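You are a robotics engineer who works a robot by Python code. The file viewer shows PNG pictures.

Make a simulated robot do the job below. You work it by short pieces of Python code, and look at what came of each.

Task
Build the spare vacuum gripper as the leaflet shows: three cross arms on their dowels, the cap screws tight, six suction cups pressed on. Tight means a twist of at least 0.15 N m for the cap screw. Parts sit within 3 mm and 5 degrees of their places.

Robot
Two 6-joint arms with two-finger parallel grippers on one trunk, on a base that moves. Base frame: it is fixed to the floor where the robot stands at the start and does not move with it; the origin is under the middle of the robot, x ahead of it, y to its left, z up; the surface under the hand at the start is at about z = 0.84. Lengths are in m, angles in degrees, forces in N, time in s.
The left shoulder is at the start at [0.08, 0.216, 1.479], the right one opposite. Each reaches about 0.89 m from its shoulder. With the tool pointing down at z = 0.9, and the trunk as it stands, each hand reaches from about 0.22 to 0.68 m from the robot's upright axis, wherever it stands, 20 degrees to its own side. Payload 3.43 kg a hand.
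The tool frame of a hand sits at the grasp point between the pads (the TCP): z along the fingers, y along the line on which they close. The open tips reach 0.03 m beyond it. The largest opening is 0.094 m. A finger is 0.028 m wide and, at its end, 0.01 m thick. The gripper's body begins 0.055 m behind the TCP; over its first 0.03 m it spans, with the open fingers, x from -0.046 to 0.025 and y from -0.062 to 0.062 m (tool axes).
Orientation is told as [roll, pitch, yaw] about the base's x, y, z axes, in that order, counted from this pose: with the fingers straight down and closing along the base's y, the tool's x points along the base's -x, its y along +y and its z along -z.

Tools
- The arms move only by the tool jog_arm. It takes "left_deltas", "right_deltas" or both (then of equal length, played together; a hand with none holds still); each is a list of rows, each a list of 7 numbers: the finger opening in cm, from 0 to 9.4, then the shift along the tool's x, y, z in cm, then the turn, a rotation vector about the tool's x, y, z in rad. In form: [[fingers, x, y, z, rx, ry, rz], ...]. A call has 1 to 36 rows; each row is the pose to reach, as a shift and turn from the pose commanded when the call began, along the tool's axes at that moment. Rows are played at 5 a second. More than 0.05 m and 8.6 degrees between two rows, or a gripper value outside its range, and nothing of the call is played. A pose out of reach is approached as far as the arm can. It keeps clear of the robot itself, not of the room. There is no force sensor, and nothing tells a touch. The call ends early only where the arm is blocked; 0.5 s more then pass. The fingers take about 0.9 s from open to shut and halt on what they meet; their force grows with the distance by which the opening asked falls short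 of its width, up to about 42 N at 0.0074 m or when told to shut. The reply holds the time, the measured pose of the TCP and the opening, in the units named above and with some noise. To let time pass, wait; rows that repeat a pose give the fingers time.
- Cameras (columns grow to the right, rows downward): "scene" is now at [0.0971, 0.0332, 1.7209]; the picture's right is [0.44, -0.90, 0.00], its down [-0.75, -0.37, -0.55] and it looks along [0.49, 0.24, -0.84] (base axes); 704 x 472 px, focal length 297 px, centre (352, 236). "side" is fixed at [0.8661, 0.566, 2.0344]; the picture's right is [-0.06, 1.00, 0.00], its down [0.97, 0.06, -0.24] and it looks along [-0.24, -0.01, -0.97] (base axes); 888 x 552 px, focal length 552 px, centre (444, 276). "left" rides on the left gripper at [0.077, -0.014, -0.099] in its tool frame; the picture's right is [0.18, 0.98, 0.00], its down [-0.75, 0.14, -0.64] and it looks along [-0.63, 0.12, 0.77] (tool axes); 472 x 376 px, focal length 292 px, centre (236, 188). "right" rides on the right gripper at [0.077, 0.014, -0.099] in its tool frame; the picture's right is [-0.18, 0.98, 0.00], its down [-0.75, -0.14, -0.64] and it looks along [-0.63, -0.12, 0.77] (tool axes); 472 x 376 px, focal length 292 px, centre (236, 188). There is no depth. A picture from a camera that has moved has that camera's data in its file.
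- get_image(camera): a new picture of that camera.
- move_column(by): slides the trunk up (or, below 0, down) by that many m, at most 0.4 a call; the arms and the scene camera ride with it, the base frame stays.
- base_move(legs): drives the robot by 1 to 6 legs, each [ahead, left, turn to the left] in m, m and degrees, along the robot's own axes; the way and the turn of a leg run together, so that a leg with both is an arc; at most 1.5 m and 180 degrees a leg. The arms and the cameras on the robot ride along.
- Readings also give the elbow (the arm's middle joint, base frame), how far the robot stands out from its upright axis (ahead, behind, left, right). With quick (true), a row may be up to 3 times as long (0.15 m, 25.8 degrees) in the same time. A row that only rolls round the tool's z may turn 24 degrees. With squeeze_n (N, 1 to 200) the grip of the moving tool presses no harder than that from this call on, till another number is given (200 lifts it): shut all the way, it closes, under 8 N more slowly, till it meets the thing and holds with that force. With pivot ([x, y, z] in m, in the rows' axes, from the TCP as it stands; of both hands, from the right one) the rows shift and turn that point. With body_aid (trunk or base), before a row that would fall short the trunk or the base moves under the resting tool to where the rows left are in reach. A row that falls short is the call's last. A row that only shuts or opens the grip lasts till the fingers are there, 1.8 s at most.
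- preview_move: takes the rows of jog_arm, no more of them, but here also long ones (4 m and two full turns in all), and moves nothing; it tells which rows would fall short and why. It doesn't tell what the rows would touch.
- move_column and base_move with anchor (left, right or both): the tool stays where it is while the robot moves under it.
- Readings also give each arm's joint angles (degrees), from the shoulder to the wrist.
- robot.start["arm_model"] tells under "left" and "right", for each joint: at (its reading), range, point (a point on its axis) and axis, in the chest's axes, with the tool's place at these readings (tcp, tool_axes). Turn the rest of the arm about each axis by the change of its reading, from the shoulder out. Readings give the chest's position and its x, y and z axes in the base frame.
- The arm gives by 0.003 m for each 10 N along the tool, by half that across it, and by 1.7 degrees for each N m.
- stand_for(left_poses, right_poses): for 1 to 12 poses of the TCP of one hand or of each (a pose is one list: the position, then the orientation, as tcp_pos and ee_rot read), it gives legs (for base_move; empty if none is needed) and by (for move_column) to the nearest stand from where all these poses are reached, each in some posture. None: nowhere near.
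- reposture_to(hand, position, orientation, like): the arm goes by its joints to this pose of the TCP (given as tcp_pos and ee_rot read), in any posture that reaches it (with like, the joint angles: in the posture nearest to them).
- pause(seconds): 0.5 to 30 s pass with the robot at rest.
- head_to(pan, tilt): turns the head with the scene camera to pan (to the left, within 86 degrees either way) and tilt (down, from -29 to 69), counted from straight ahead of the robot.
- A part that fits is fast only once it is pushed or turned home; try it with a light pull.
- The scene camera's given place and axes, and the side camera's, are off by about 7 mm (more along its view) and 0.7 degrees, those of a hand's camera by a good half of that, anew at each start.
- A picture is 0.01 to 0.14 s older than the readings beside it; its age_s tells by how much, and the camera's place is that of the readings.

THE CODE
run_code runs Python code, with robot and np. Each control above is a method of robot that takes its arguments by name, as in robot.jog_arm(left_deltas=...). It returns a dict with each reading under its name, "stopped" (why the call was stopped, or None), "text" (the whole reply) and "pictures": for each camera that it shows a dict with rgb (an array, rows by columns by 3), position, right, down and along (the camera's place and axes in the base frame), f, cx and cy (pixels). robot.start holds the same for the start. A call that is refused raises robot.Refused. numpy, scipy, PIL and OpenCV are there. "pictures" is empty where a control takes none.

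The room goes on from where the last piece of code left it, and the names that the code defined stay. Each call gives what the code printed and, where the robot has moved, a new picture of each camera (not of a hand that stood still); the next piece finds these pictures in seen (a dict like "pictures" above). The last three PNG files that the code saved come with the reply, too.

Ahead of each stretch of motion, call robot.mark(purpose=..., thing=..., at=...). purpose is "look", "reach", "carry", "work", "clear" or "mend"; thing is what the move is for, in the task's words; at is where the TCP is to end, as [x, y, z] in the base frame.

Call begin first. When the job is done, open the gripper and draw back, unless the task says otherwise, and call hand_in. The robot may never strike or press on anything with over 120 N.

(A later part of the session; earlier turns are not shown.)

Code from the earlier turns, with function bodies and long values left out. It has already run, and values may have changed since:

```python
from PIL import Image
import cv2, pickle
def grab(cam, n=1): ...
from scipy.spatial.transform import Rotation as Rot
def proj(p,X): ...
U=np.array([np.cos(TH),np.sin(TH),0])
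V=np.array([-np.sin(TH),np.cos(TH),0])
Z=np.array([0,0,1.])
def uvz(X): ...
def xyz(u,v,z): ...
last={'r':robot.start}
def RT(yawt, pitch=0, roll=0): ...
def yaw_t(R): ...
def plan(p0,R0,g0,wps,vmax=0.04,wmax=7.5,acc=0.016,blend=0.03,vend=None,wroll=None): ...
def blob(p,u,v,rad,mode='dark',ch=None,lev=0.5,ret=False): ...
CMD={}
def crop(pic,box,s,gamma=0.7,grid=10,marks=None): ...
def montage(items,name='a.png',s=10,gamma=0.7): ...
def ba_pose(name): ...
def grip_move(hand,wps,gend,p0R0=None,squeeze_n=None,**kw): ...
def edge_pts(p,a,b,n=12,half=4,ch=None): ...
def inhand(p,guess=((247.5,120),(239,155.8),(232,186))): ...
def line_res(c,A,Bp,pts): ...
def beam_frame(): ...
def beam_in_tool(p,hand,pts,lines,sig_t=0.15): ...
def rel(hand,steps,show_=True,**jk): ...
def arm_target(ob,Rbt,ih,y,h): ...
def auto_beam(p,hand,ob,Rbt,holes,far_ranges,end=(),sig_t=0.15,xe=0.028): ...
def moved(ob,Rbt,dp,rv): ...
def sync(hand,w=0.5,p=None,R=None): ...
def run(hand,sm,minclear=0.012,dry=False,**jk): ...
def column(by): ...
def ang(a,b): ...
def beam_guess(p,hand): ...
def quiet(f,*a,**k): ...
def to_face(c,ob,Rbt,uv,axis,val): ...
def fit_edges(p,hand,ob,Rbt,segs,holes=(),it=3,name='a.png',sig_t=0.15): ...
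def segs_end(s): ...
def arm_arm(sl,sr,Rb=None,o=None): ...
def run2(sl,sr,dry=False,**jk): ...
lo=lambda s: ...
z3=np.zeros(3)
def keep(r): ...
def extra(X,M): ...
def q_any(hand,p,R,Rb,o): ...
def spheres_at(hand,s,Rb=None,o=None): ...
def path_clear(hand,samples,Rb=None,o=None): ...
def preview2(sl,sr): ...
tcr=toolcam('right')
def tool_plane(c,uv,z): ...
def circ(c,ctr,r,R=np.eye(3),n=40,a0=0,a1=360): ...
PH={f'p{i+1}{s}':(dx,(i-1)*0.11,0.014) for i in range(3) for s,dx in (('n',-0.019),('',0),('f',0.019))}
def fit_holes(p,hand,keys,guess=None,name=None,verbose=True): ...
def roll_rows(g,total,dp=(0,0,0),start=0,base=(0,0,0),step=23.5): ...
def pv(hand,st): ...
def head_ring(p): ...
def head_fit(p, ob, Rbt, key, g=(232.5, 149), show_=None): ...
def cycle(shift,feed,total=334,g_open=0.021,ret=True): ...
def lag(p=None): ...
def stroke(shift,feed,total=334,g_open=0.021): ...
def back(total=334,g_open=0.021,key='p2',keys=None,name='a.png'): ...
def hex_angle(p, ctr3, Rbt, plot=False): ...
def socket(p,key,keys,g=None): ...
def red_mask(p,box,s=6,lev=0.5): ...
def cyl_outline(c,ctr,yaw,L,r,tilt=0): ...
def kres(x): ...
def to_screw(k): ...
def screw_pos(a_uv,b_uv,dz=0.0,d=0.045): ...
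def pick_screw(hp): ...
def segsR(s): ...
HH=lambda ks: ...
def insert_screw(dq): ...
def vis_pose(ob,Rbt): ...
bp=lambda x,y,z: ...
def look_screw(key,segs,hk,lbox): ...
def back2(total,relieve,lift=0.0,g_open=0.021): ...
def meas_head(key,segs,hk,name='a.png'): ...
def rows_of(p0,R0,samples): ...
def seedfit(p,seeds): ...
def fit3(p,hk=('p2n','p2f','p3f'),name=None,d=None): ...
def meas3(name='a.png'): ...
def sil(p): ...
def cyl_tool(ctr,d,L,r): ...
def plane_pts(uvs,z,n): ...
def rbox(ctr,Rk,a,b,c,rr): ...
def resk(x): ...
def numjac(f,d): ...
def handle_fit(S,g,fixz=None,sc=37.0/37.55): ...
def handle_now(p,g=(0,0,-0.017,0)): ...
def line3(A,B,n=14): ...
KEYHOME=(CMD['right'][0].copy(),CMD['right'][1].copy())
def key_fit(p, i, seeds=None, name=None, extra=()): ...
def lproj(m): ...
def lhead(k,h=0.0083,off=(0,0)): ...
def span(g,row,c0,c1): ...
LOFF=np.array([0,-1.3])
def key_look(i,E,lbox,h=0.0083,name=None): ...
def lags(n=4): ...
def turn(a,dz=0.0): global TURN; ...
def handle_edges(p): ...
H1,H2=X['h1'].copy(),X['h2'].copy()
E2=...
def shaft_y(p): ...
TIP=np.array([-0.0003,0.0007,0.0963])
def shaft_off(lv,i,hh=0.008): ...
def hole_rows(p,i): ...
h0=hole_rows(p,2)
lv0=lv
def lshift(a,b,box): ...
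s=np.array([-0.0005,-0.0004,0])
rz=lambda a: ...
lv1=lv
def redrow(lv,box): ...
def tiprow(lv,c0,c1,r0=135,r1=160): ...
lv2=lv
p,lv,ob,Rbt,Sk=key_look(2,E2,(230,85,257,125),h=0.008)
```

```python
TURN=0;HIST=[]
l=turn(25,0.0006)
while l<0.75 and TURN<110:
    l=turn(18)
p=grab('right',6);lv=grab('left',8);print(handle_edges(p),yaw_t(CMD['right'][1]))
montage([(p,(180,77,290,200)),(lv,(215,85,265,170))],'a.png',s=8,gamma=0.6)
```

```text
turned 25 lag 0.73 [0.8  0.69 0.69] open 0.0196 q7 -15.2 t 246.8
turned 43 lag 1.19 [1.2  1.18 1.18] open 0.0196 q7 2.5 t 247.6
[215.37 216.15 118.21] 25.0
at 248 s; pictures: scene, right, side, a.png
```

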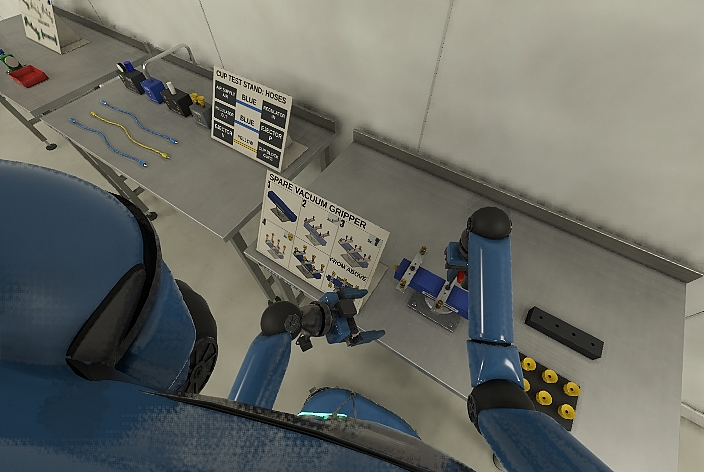

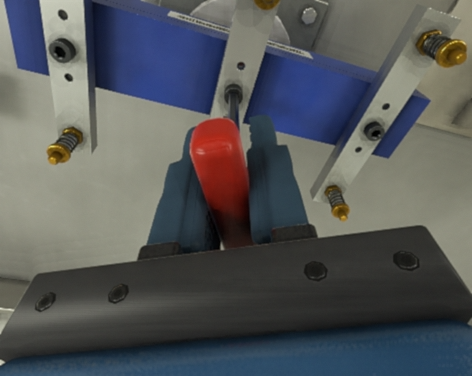

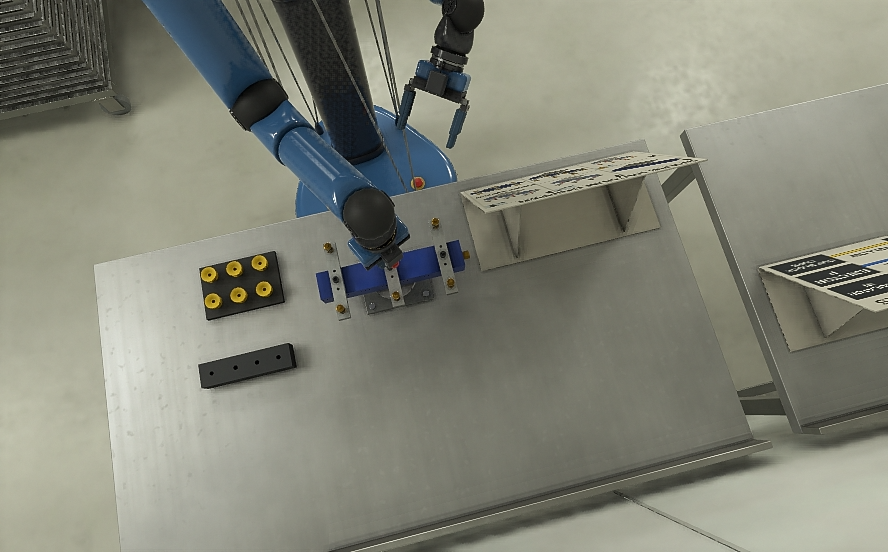

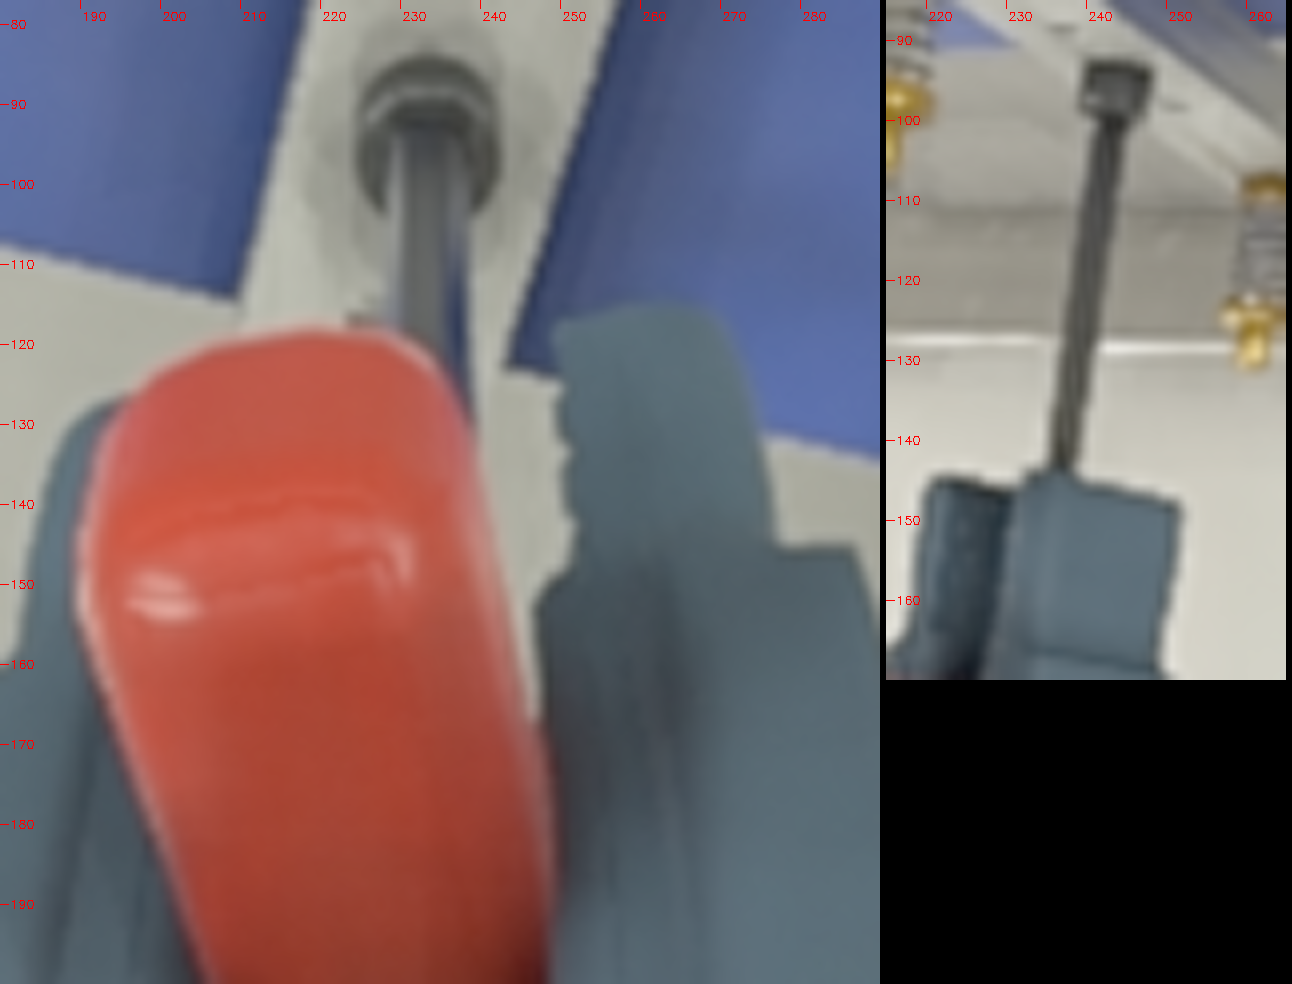

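```python
ob,Rbt=beam_guess(p,'right')
for k,q in (('p3',(375.5,132.5)),('p1',(61,51))):
    b=blob(p,*q,4.5);b=blob(p,*b,4.5);c3=tool_plane(tcr,b,(ob+Rbt@(np.array(PH[k])+[0,0,0.008]))[2]);print(k,b,hex_angle(p,c3,Rbt))
montage([(p,(360,115,390,148)),(p,(45,33,78,66))],'b.png',s=18,gamma=0.5)
az=np.radians(15.7);AX=-np.sin(az)*U+np.cos(az)*V
lean=lambda d,y: Rot.from_rotvec(-np.radians(d)*AX).as_matrix()@RT(y)
tcp_for=lambda tip,R: tip-R@TIP
p0,Rr=CMD['right'];y0=yaw_t(Rr);R1=RT(y0+1.8)
tip0=p0+Rr@TIP;print('engaged tip (cmd)',uvz(tip0),uvz(H2))
off=np.r_[(tip0-H2)[:2],0]
Rh=lean(3,72);hv=tcp_for(np.r_[H1[:2],0.9705]+off*0.7,Rh)
sm=[(p0+0.0005*Z,R1,0),(p0+0.004*Z,R1,0),(p0+0.009*Z,R1,0)]
Rm=lean(3,68)
sm+=plan(p0+0.009*Z,R1,0,[(p0+0.0145*Z-0.008*V,lean(0.5,y0+5),0),(tcp_for(np.r_[H1[:2],0.9738]+0.01*V,Rm),Rm,0),(hv,Rh,0)],blend=0.008,vmax=0.024,wmax=8.2,acc=0.009,vend=0.002)
sm+=[sm[-1]]
print([(np.round(uvz(a[0]+a[1]@TIP),3).tolist(),round(yaw_t(a[1]))) for a in sm]);run('right',sm,dry=True)
```

```text
p3 [375.927  133.4268] (np.float64(43.82533053540334), np.float64(3.286432723153585))
p1 [59.9985 52.0054] (np.float64(38.81613838768053), np.float64(4.317443168163487))
engaged tip (cmd) [0.6944 0.2465 0.9617] [0.6938 0.245  0.9453]
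[([0.694, 0.247, 0.962], 27), ([0.694, 0.247, 0.966], 27), ([0.694, 0.247, 0.971], 27), ([0.695, 0.242, 0.974], 29), ([0.695, 0.229, 0.976], 34), ([0.695, 0.21, 0.975], 42), ([0.695, 0.191, 0.975], 49), ([0.695, 0.172, 0.974], 57), ([0.695, 0.155, 0.974], 64), ([0.695, 0.144, 0.973], 69), ([0.695, 0.138, 0.971], 71), ([0.695, 0.136, 0.97], 72), ([0.695, 0.136, 0.97], 72)]
{'n': 13, 'clear': 0.127, 'row': 0, 'sph': 36, 'elbow': (89, 103), 'q6min': -114.5, 'q7': (-56, 2)}
every row is in reach
at 248 s; pictures: scene, side, b.png
```

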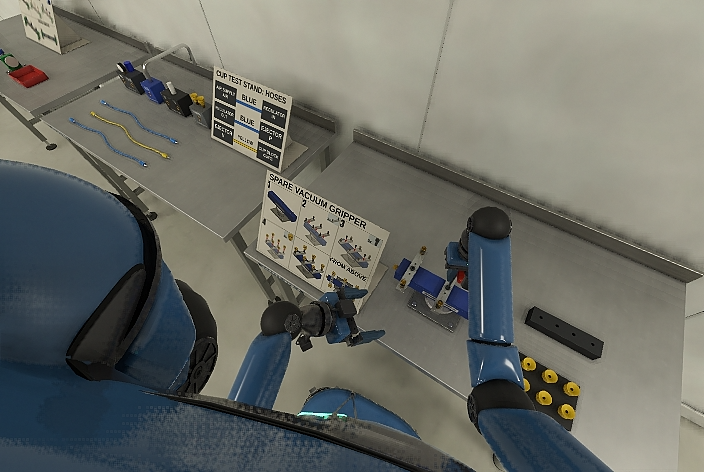

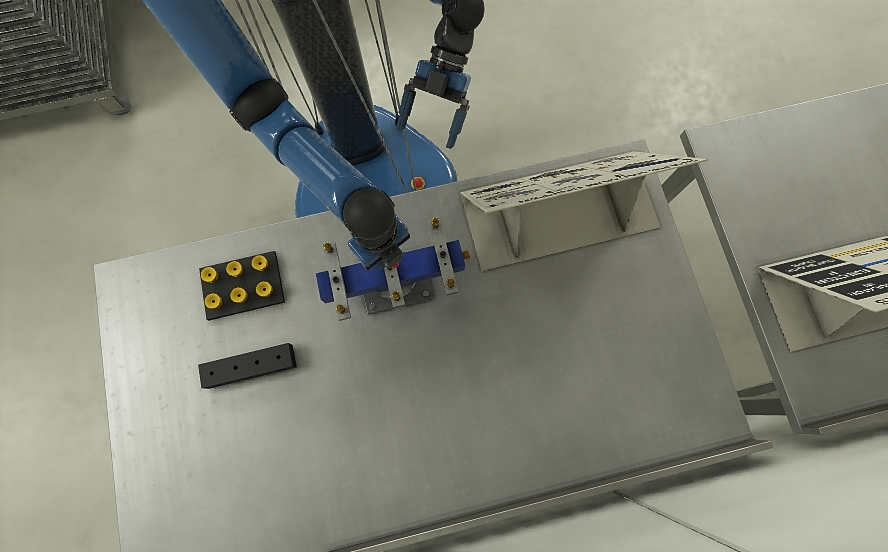

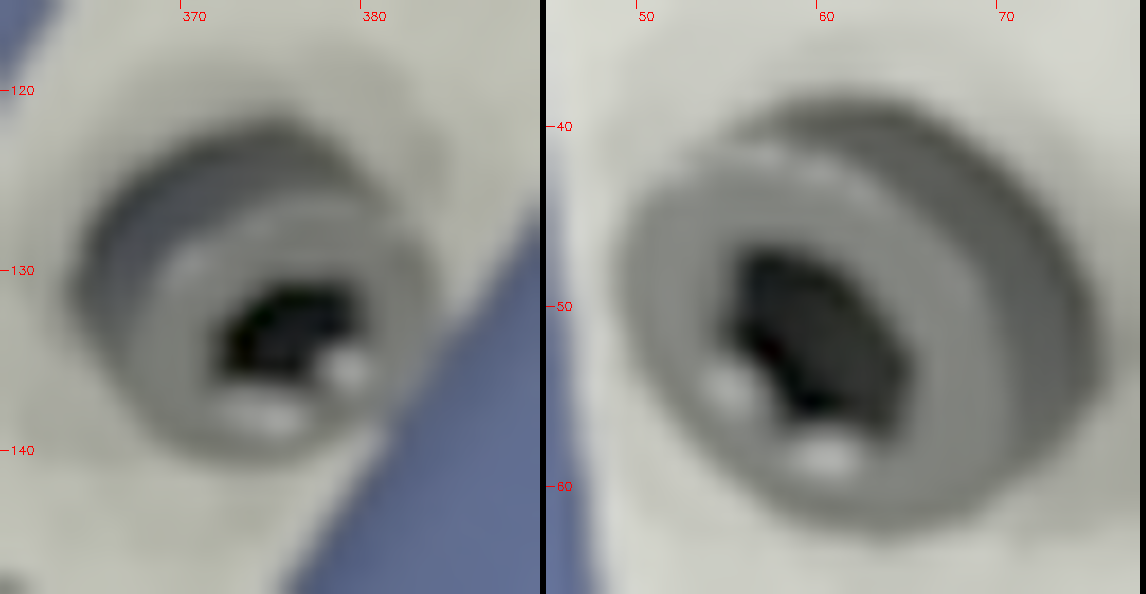

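```python
Rh=lean(3,71);hv=tcp_for(np.r_[H1[:2],0.9705]+off*0.7,Rh);Rm=lean(3.3,67)
sm=sm[:3]+plan(p0+0.009*Z,R1,0,[(p0+0.0145*Z-0.008*V,lean(0.7,y0+5),0),(tcp_for(np.r_[H1[:2],0.9735]+0.01*V,Rm),Rm,0),(hv,Rh,0)],blend=0.008,vmax=0.024,wmax=8.2,acc=0.009,vend=0.002)
sm+=[sm[-1]]
robot.mark(purpose='carry',thing='hex key to second cap screw (end arm)',at=list(np.r_[H1[:2],1.058]))
run('right',sm)
p=grab('right',10);lv=grab('left',10);shaft_off(lv,1)
montage([(p,(215,72,250,125)),(lv,(167,85,194,125))],'a.png',s=20,gamma=0.5)
montage([(lv,(140,85,220,215))],'b.png',s=6)
g=lv['rgb'].mean(2);print([round(g[r_,179],0) for r_ in range(90,110)], lproj(np.array(PH['p1'])+[0,0,0.0083])+LOFF, lproj(np.array(PH['p1'])+[0,0,0.0183])+LOFF)
print(shaft_y(p))
```

```text
{'n': 13, 'clear': 0.127, 'row': 0, 'sph': 36, 'elbow': (89, 103), 'q6min': -114.5, 'q7': (-55, 2)}
t 250.4 right uvz [0.6901 0.1333 1.0672] rot [-2.7, -2.1, 88.4] yaw_t 71.0 open 0.0196 q [-8.3, 13.2, 0.0, 103.6, 0.1, -113.4, -55.2] chest 1.5059
shaft minus head in left view, px -0.06 [-0.44 -0.36 -0.45 -0.39 -0.52]
[np.float64(87.0), np.float64(132.0), np.float64(143.0), np.float64(125.0), np.float64(70.0), np.float64(30.0), np.float64(33.0), np.float64(40.0), np.float64(54.0), np.float64(75.0), np.float64(64.0), np.float64(95.0), np.float64(57.0), np.float64(19.0), np.float64(18.0), np.float64(21.0), np.float64(22.0), np.float64(24.0), np.float64(24.0), np.float64(25.0)] [180.7288  99.9023] [179.8153 106.4507]
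[233.7  233.75 233.85 233.9 ]
at 250 s; pictures: scene, right, side, a.png, b.png
```

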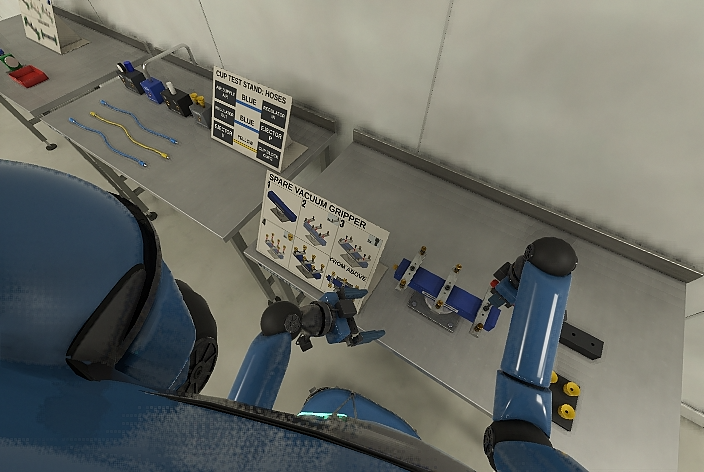

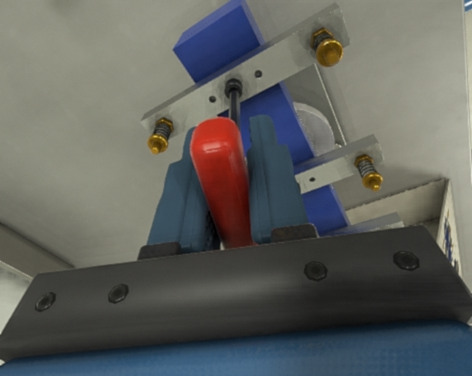

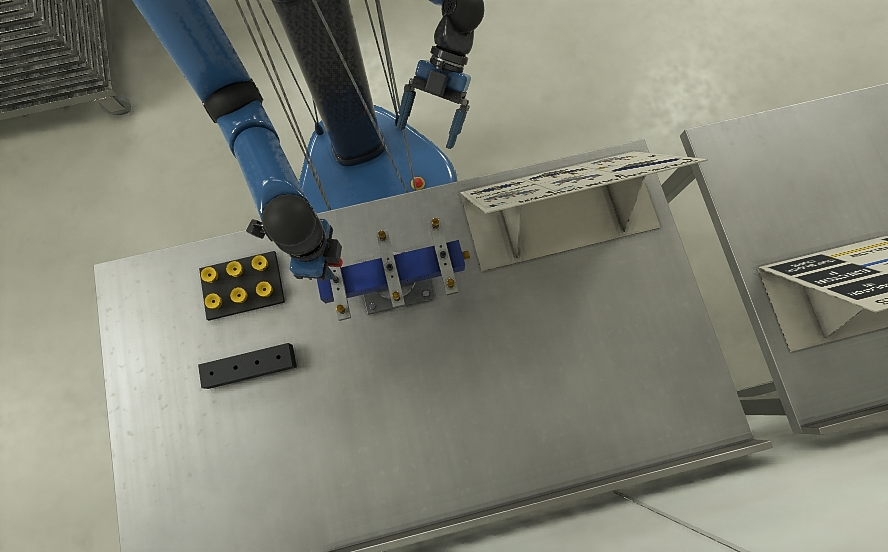

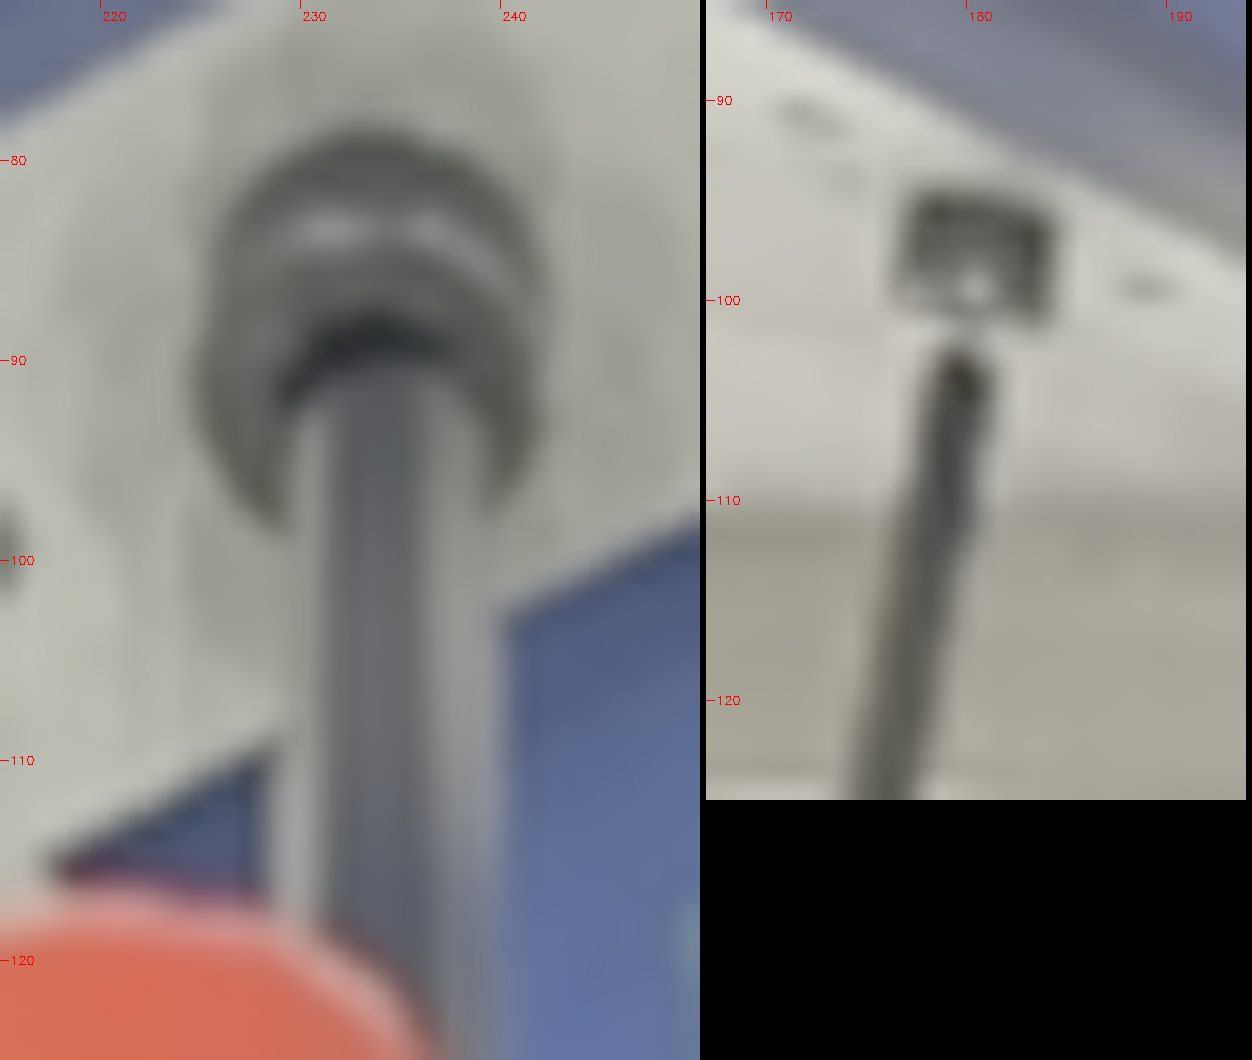

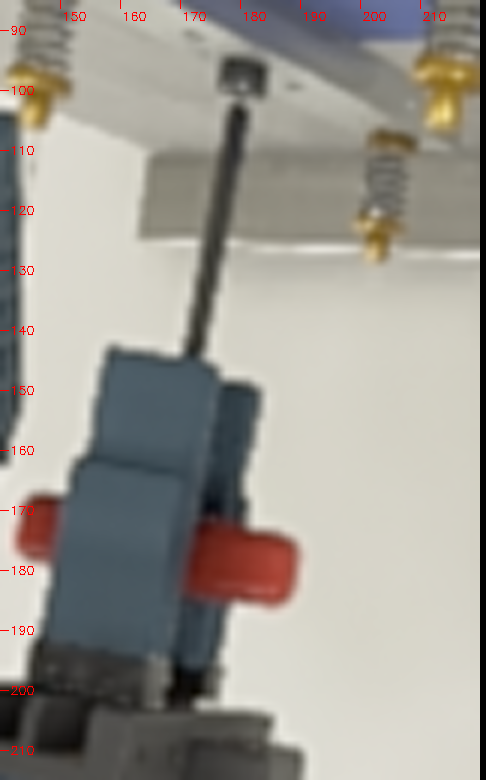

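```python
lv0=lv
s=np.array([0.0002,-0.00045,0])
rel('right',[(0,s+[0,0,0.001],z3),(0,s+[0,0,0.0026],z3),(0,s+[0,0,0.0044],z3),(0,s+[0,0,0.0058],z3),(0,s+[0,0,0.0058],z3)])
p=grab('right',10);lv=grab('left',10);shaft_off(lv,1)
montage([(p,(215,72,250,125)),(lv,(167,85,194,125))],'a.png',s=20,gamma=0.5)
print(lshift(lv0,lv,(150,150,190,190)),[round(tiprow(x,161,167,130,155),2) for x in (lv0,lv)])
```

```text
t 251.5 right uvz [0.6899 0.1317 1.0611] rot [-2.5, -1.7, 88.4] yaw_t 71.0 open 0.0196 q [-8.2, 13.2, 0.0, 102.5, 0.1, -112.6, -55.3] chest 1.5055
shaft minus head in left view, px -0.19 [-0.18 -0.26 -0.41 -0.36 -0.43]
(np.float64(1.0), np.float64(-3.666666666666666), 0.9968446493148804) [np.float64(143.48), np.float64(139.91)]
at 251 s; pictures: scene, right, side, a.png
```

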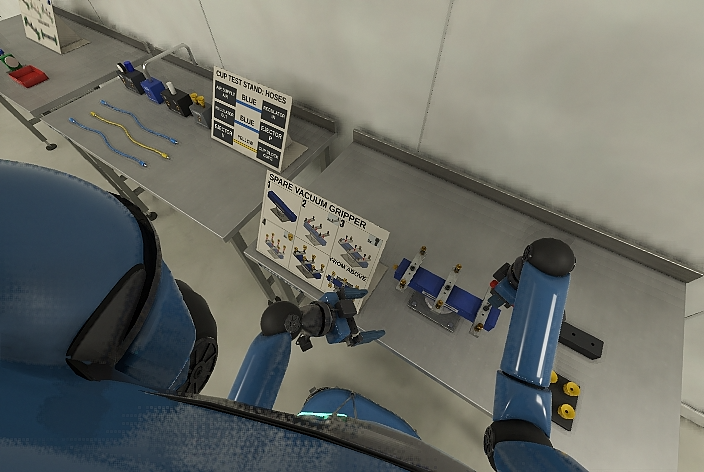

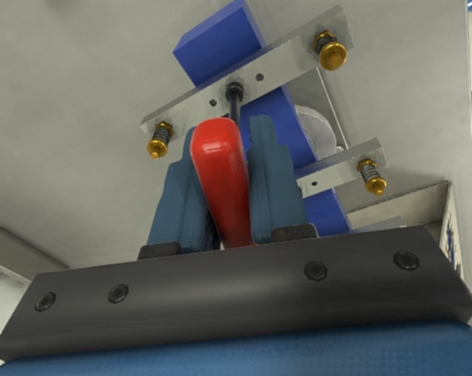

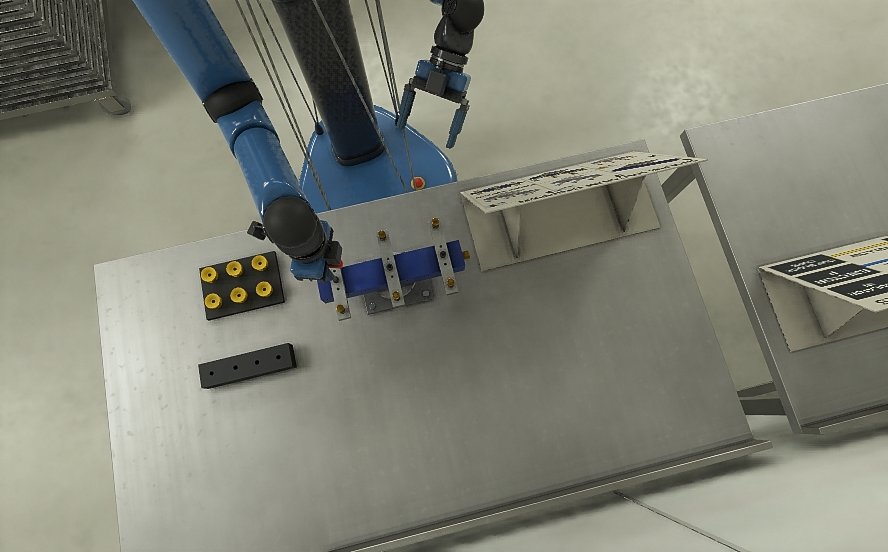

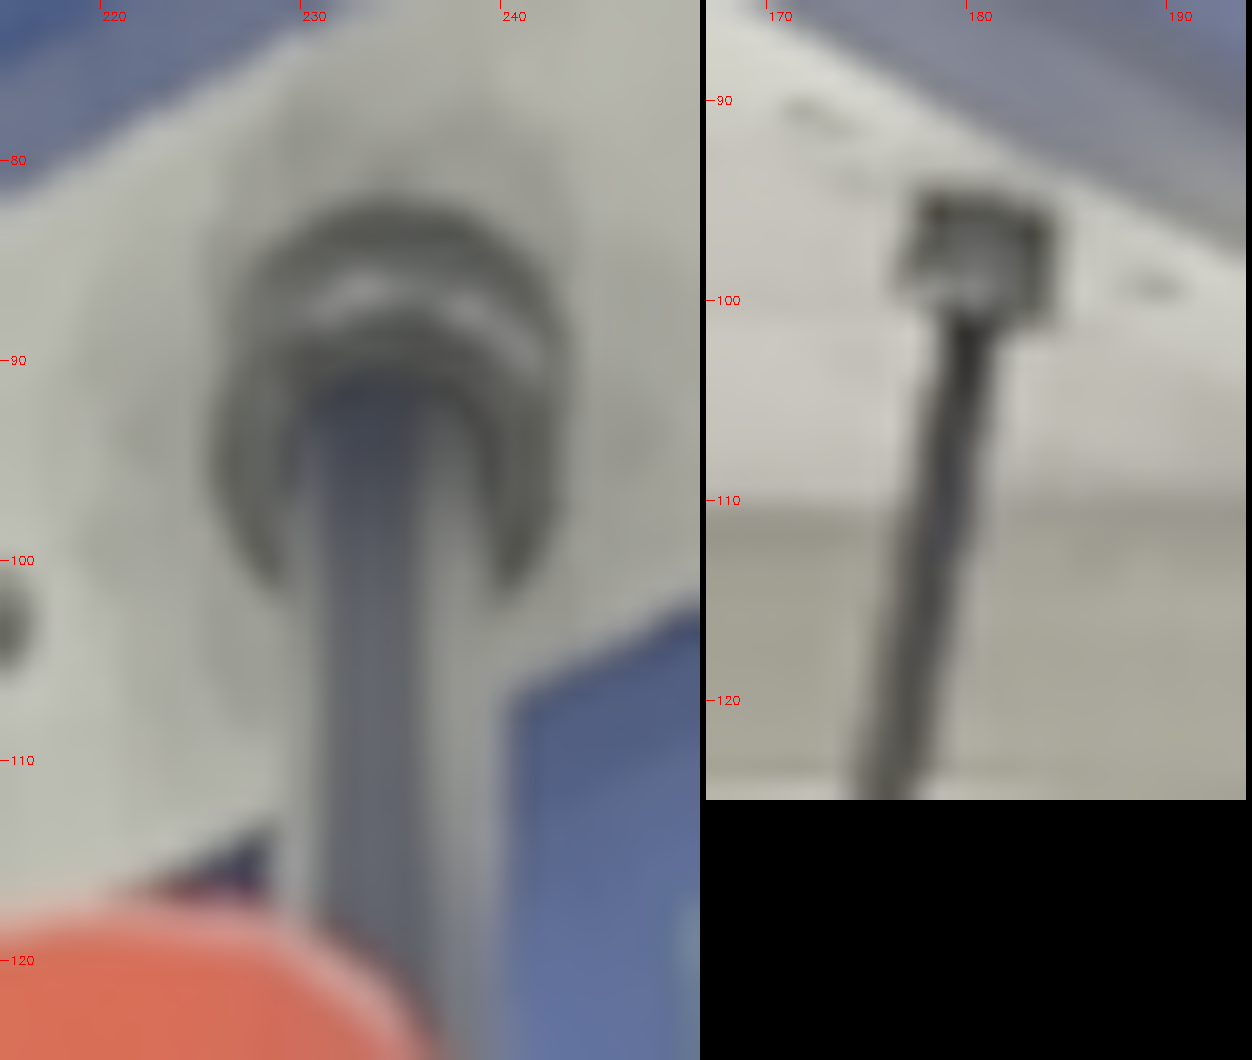

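```python
TIP=np.array([-0.0003,0.0009,0.0963])
p0,Rr=CMD['right'];tp=p0+Rr@TIP
sm=[]
for d,z in ((2.6,0.0011),(1.9,0.0022),(1.2,0.003),(1.0,0.0032),(1.0,0.0032)):
    R_=lean(d,71);sm.append((tcp_for(tp-z*Z,R_),R_,0))
robot.mark(purpose='work',thing='second cap screw (end arm)',at=list(np.r_[H1[:2],1.058]))
run('right',sm)
lv1=lv;p=grab('right',10);lv=grab('left',10);shaft_off(lv,1)
montage([(p,(215,72,250,125)),(lv,(167,85,194,125))],'a.png',s=20,gamma=0.5)
print(lshift(lv1,lv,(150,150,190,190)),[round(tiprow(x,163,169,130,155),2) for x in (lv0,lv1,lv)],lag(p))
```

```text
{'n': 5, 'clear': 0.239, 'row': 3, 'sph': 36, 'elbow': (99, 102), 'q6min': -114.2, 'q7': (-55, -55)}
t 252.5 right uvz [0.6939 0.1332 1.0586] rot [-1.0, -0.8, 88.4] yaw_t 71.0 open 0.0196 q [-8.1, 14.5, 0.0, 100.2, 0.1, -113.5, -55.4] chest 1.5048
shaft minus head in left view, px 0.02 [-0.48 -0.46 -0.51 -0.39 -0.47]
(np.float64(1.833333333333334), np.float64(-1.5), 0.9889810681343079) [np.float64(143.82), np.float64(140.25), np.float64(139.17)] [-0.01  0.09]
at 253 s; pictures: scene, side, a.png
```

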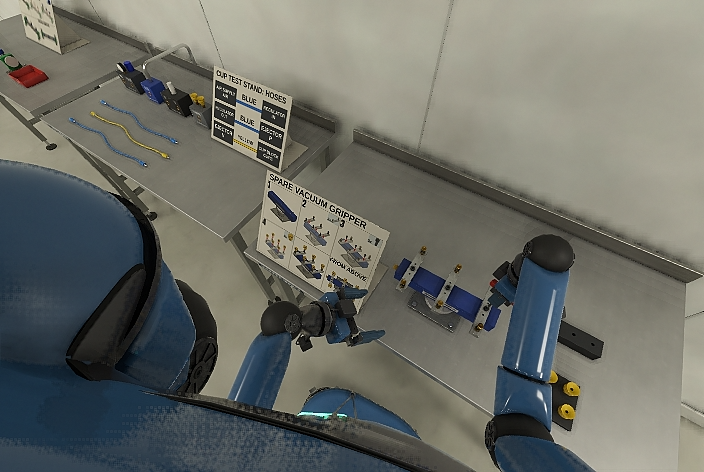

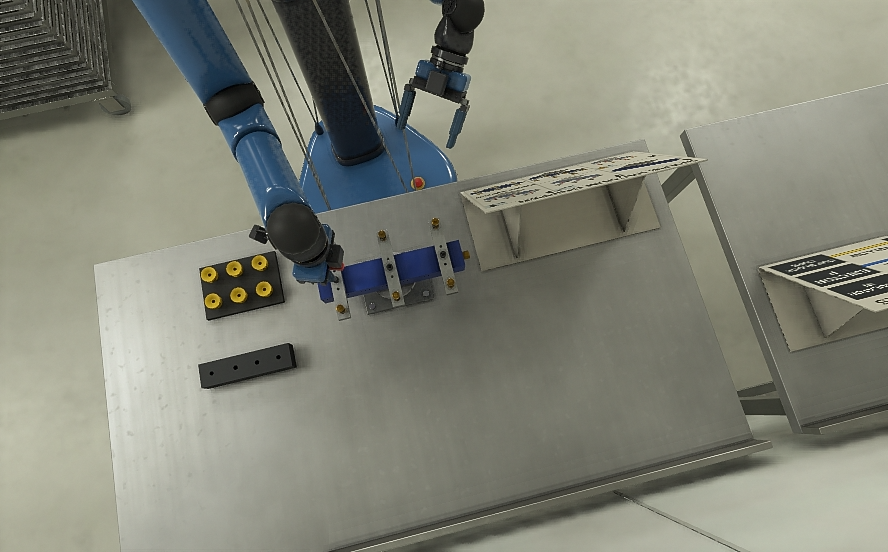

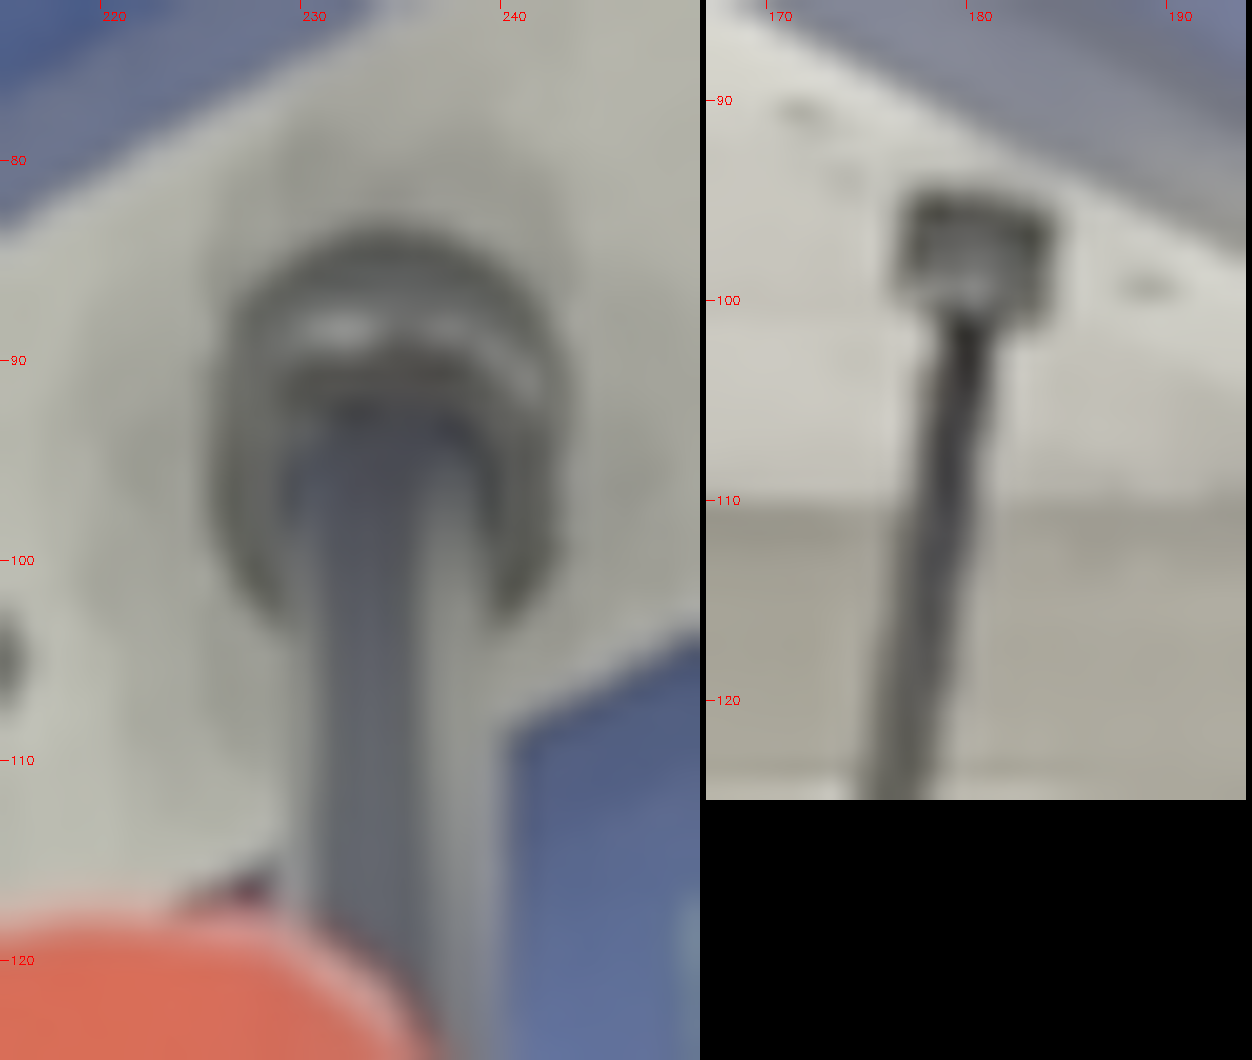

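```python
def turn(a,dz=0.0,step=14):
    global TURN
    n=max(1,int(np.ceil(abs(a)/step)));e=TIP*[1,1,0];st=[]
    for i in range(n):
        rv=rz(a*(i+1)/n);st.append((0,e-Rot.from_rotvec(rv).apply(e)+[0,0,dz*(i+1)/n],rv))
    rel('right',st+[st[-1]],show_=False);TURN+=a
    l=lags(1);r=last['r'];HIST.append((TURN,l[0],r['right_opening'],r['right_joint angles'][6]))
    print('turned',TURN,'lag %.2f'%l[0],np.round(l[1],2),'open',r['right_opening'],'q',r['right_joint angles'][4:],'t',r['clock']);return l[0]
TURN=0;HIST=[]
l=turn(95,0.0008,step=19)
while l<0.75 and TURN<205:
    l=turn(26 if l<0.45 else 16,0.0001)
p=grab('right',6);lv=grab('left',8);print(handle_edges(p),yaw_t(CMD['right'][1]))
montage([(p,(180,77,290,200)),(lv,(155,85,205,170))],'a.png',s=8,gamma=0.6)
```

```text
turned 95 lag 0.15 [0.1  0.21] open 0.0196 q [0.1, -113.7, 39.7] t 254.1
turned 121 lag 0.54 [0.5  0.58] open 0.0196 q [0.0, -113.6, 65.4] t 254.9
turned 137 lag 0.47 [0.5  0.44] open 0.0196 q [0.0, -113.7, 81.5] t 255.6
turned 153 lag 0.71 [0.7  0.73] open 0.0196 q [0.0, -113.8, 97.2] t 256.3
turned 169 lag 1.08 [1.1  1.06] open 0.0196 q [0.0, -113.7, 112.9] t 257.0
[214.77 214.87 117.95] -97.99678817305559
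at 257 s; pictures: scene, right, side, a.png
```

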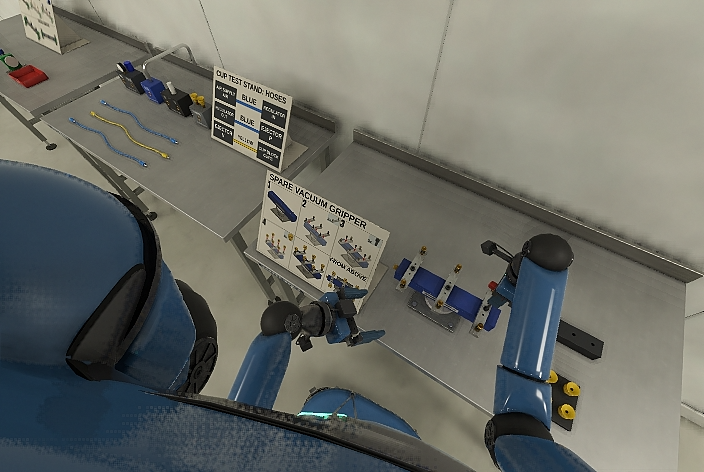

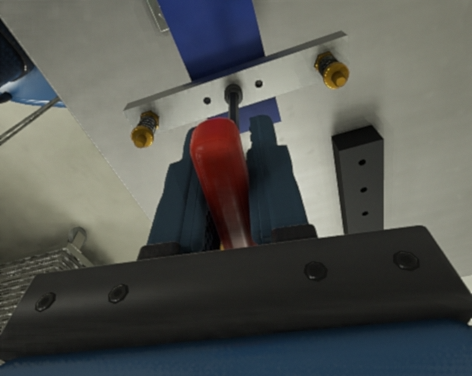

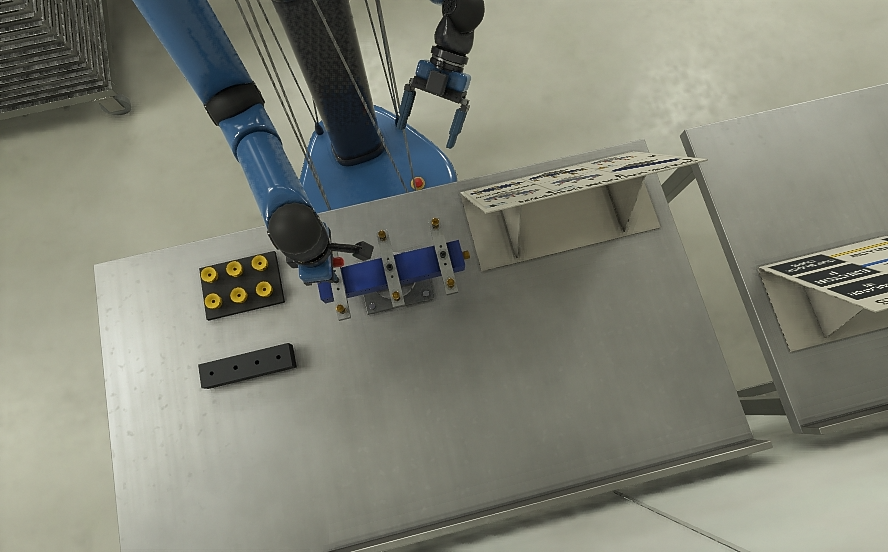

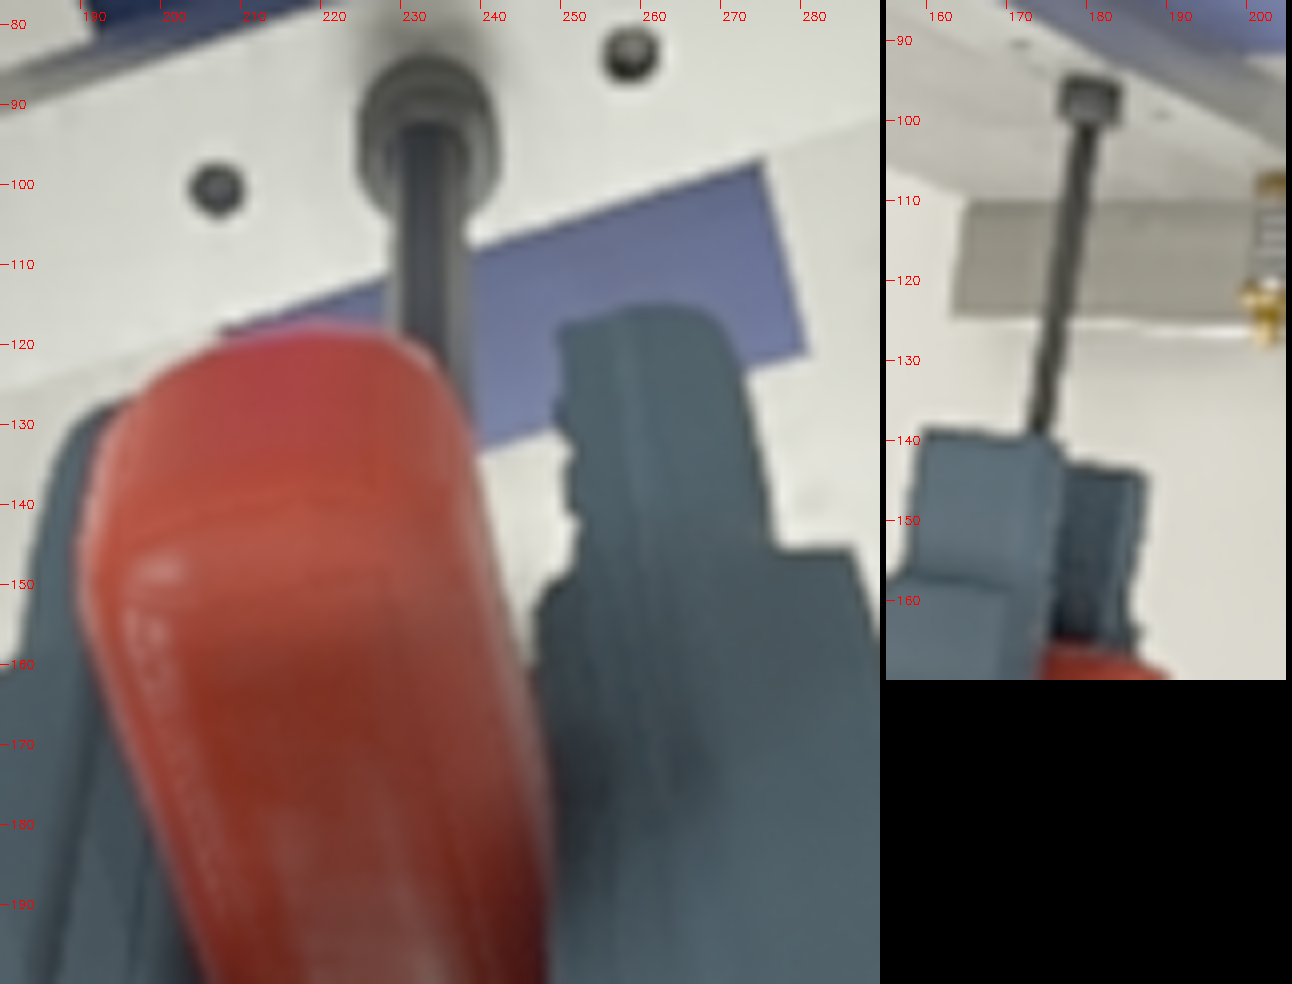

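```python
p0,Rr=CMD['right'];y0=-98.0;tp=p0+Rr@TIP;print(uvz(tp))
sm=[]
for d,z in ((1.0,0.0005),(1.8,0.004),(3.0,0.0085)):
    R_=lean(d,y0+1.7);sm.append((tcp_for(tp+z*Z,R_),R_,0))
Rk=KEYHOME[1];hole=KEYHOME[0]+Rk@np.array([-0.0001,-0.0004,0.0645])
wp=lambda tip,R:(tcp_for(tip,R),R,0)
sm+=plan(sm[-1][0],sm[-1][1],0,[wp(tp+0.0125*Z-0.008*V,lean(3.5,y0+5)),wp(xyz(0.71,0.075,0.972),lean(3,y0+25)),wp(xyz(0.77,-0.05,0.945),RT(-35)),wp(hole+0.022*Z+0.004*V,RT(-1)),wp(hole+0.0045*Z,Rk)],blend=0.01,vmax=0.04,wmax=8.2,acc=0.011,vend=0.003)
sm+=[sm[-1]]
print([(np.round(uvz(a[0]+a[1]@TIP),3).tolist(),round(yaw_t(a[1]))) for a in sm]);run('right',sm,dry=True)
robot.mark(purpose='carry',thing='hex key back to its block',at=list(KEYHOME[0]))
run('right',sm)
p=grab('right',10)
Image.fromarray(crop(p,(150,20,472,200),4,0.6,20)).save('b.png')
montage([(p,(215,77,250,125),[circ(tcr,TIP,0.0032)])],'a.png',s=20,gamma=0.4)
```

```text
[0.6955 0.1359 0.9603]
[([0.695, 0.136, 0.961], -96), ([0.695, 0.136, 0.964], -96), ([0.695, 0.136, 0.969], -96), ([0.695, 0.132, 0.971], -95), ([0.697, 0.123, 0.973], -91), ([0.701, 0.108, 0.973], -85), ([0.707, 0.087, 0.972], -78), ([0.715, 0.065, 0.97], -70), ([0.727, 0.039, 0.964], -62), ([0.74, 0.014, 0.959], -54), ([0.752, -0.012, 0.953], -46), ([0.764, -0.038, 0.948], -39), ([0.774, -0.063, 0.939], -31), ([0.783, -0.088, 0.929], -23), ([0.791, -0.114, 0.918], -15), ([0.798, -0.135, 0.909], -9), ([0.803, -0.151, 0.902], -4), ([0.806, -0.16, 0.893], -1), ([0.806, -0.163, 0.883], 0), ([0.806, -0.164, 0.881], 0), ([0.806, -0.164, 0.881], 0)]
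{'n': 21, 'clear': 0.208, 'row': 0, 'sph': 51, 'elbow': (50, 104), 'q6min': -114.1, 'q7': (-19, 112)}
every row is in reach
{'n': 21, 'clear': 0.208, 'row': 0, 'sph': 51, 'elbow': (50, 104), 'q6min': -114.1, 'q7': (-19, 112)}
t 261.2 right uvz [ 0.8066 -0.1663  0.9748] rot [0.0, -0.1, 17.5] yaw_t 0.1 open 0.0196 q [26.4, 36.8, 0.0, 49.4, 0.0, -86.1, -19.0] chest 1.5065
at 261 s; pictures: scene, right, side, b.png, a.png
```

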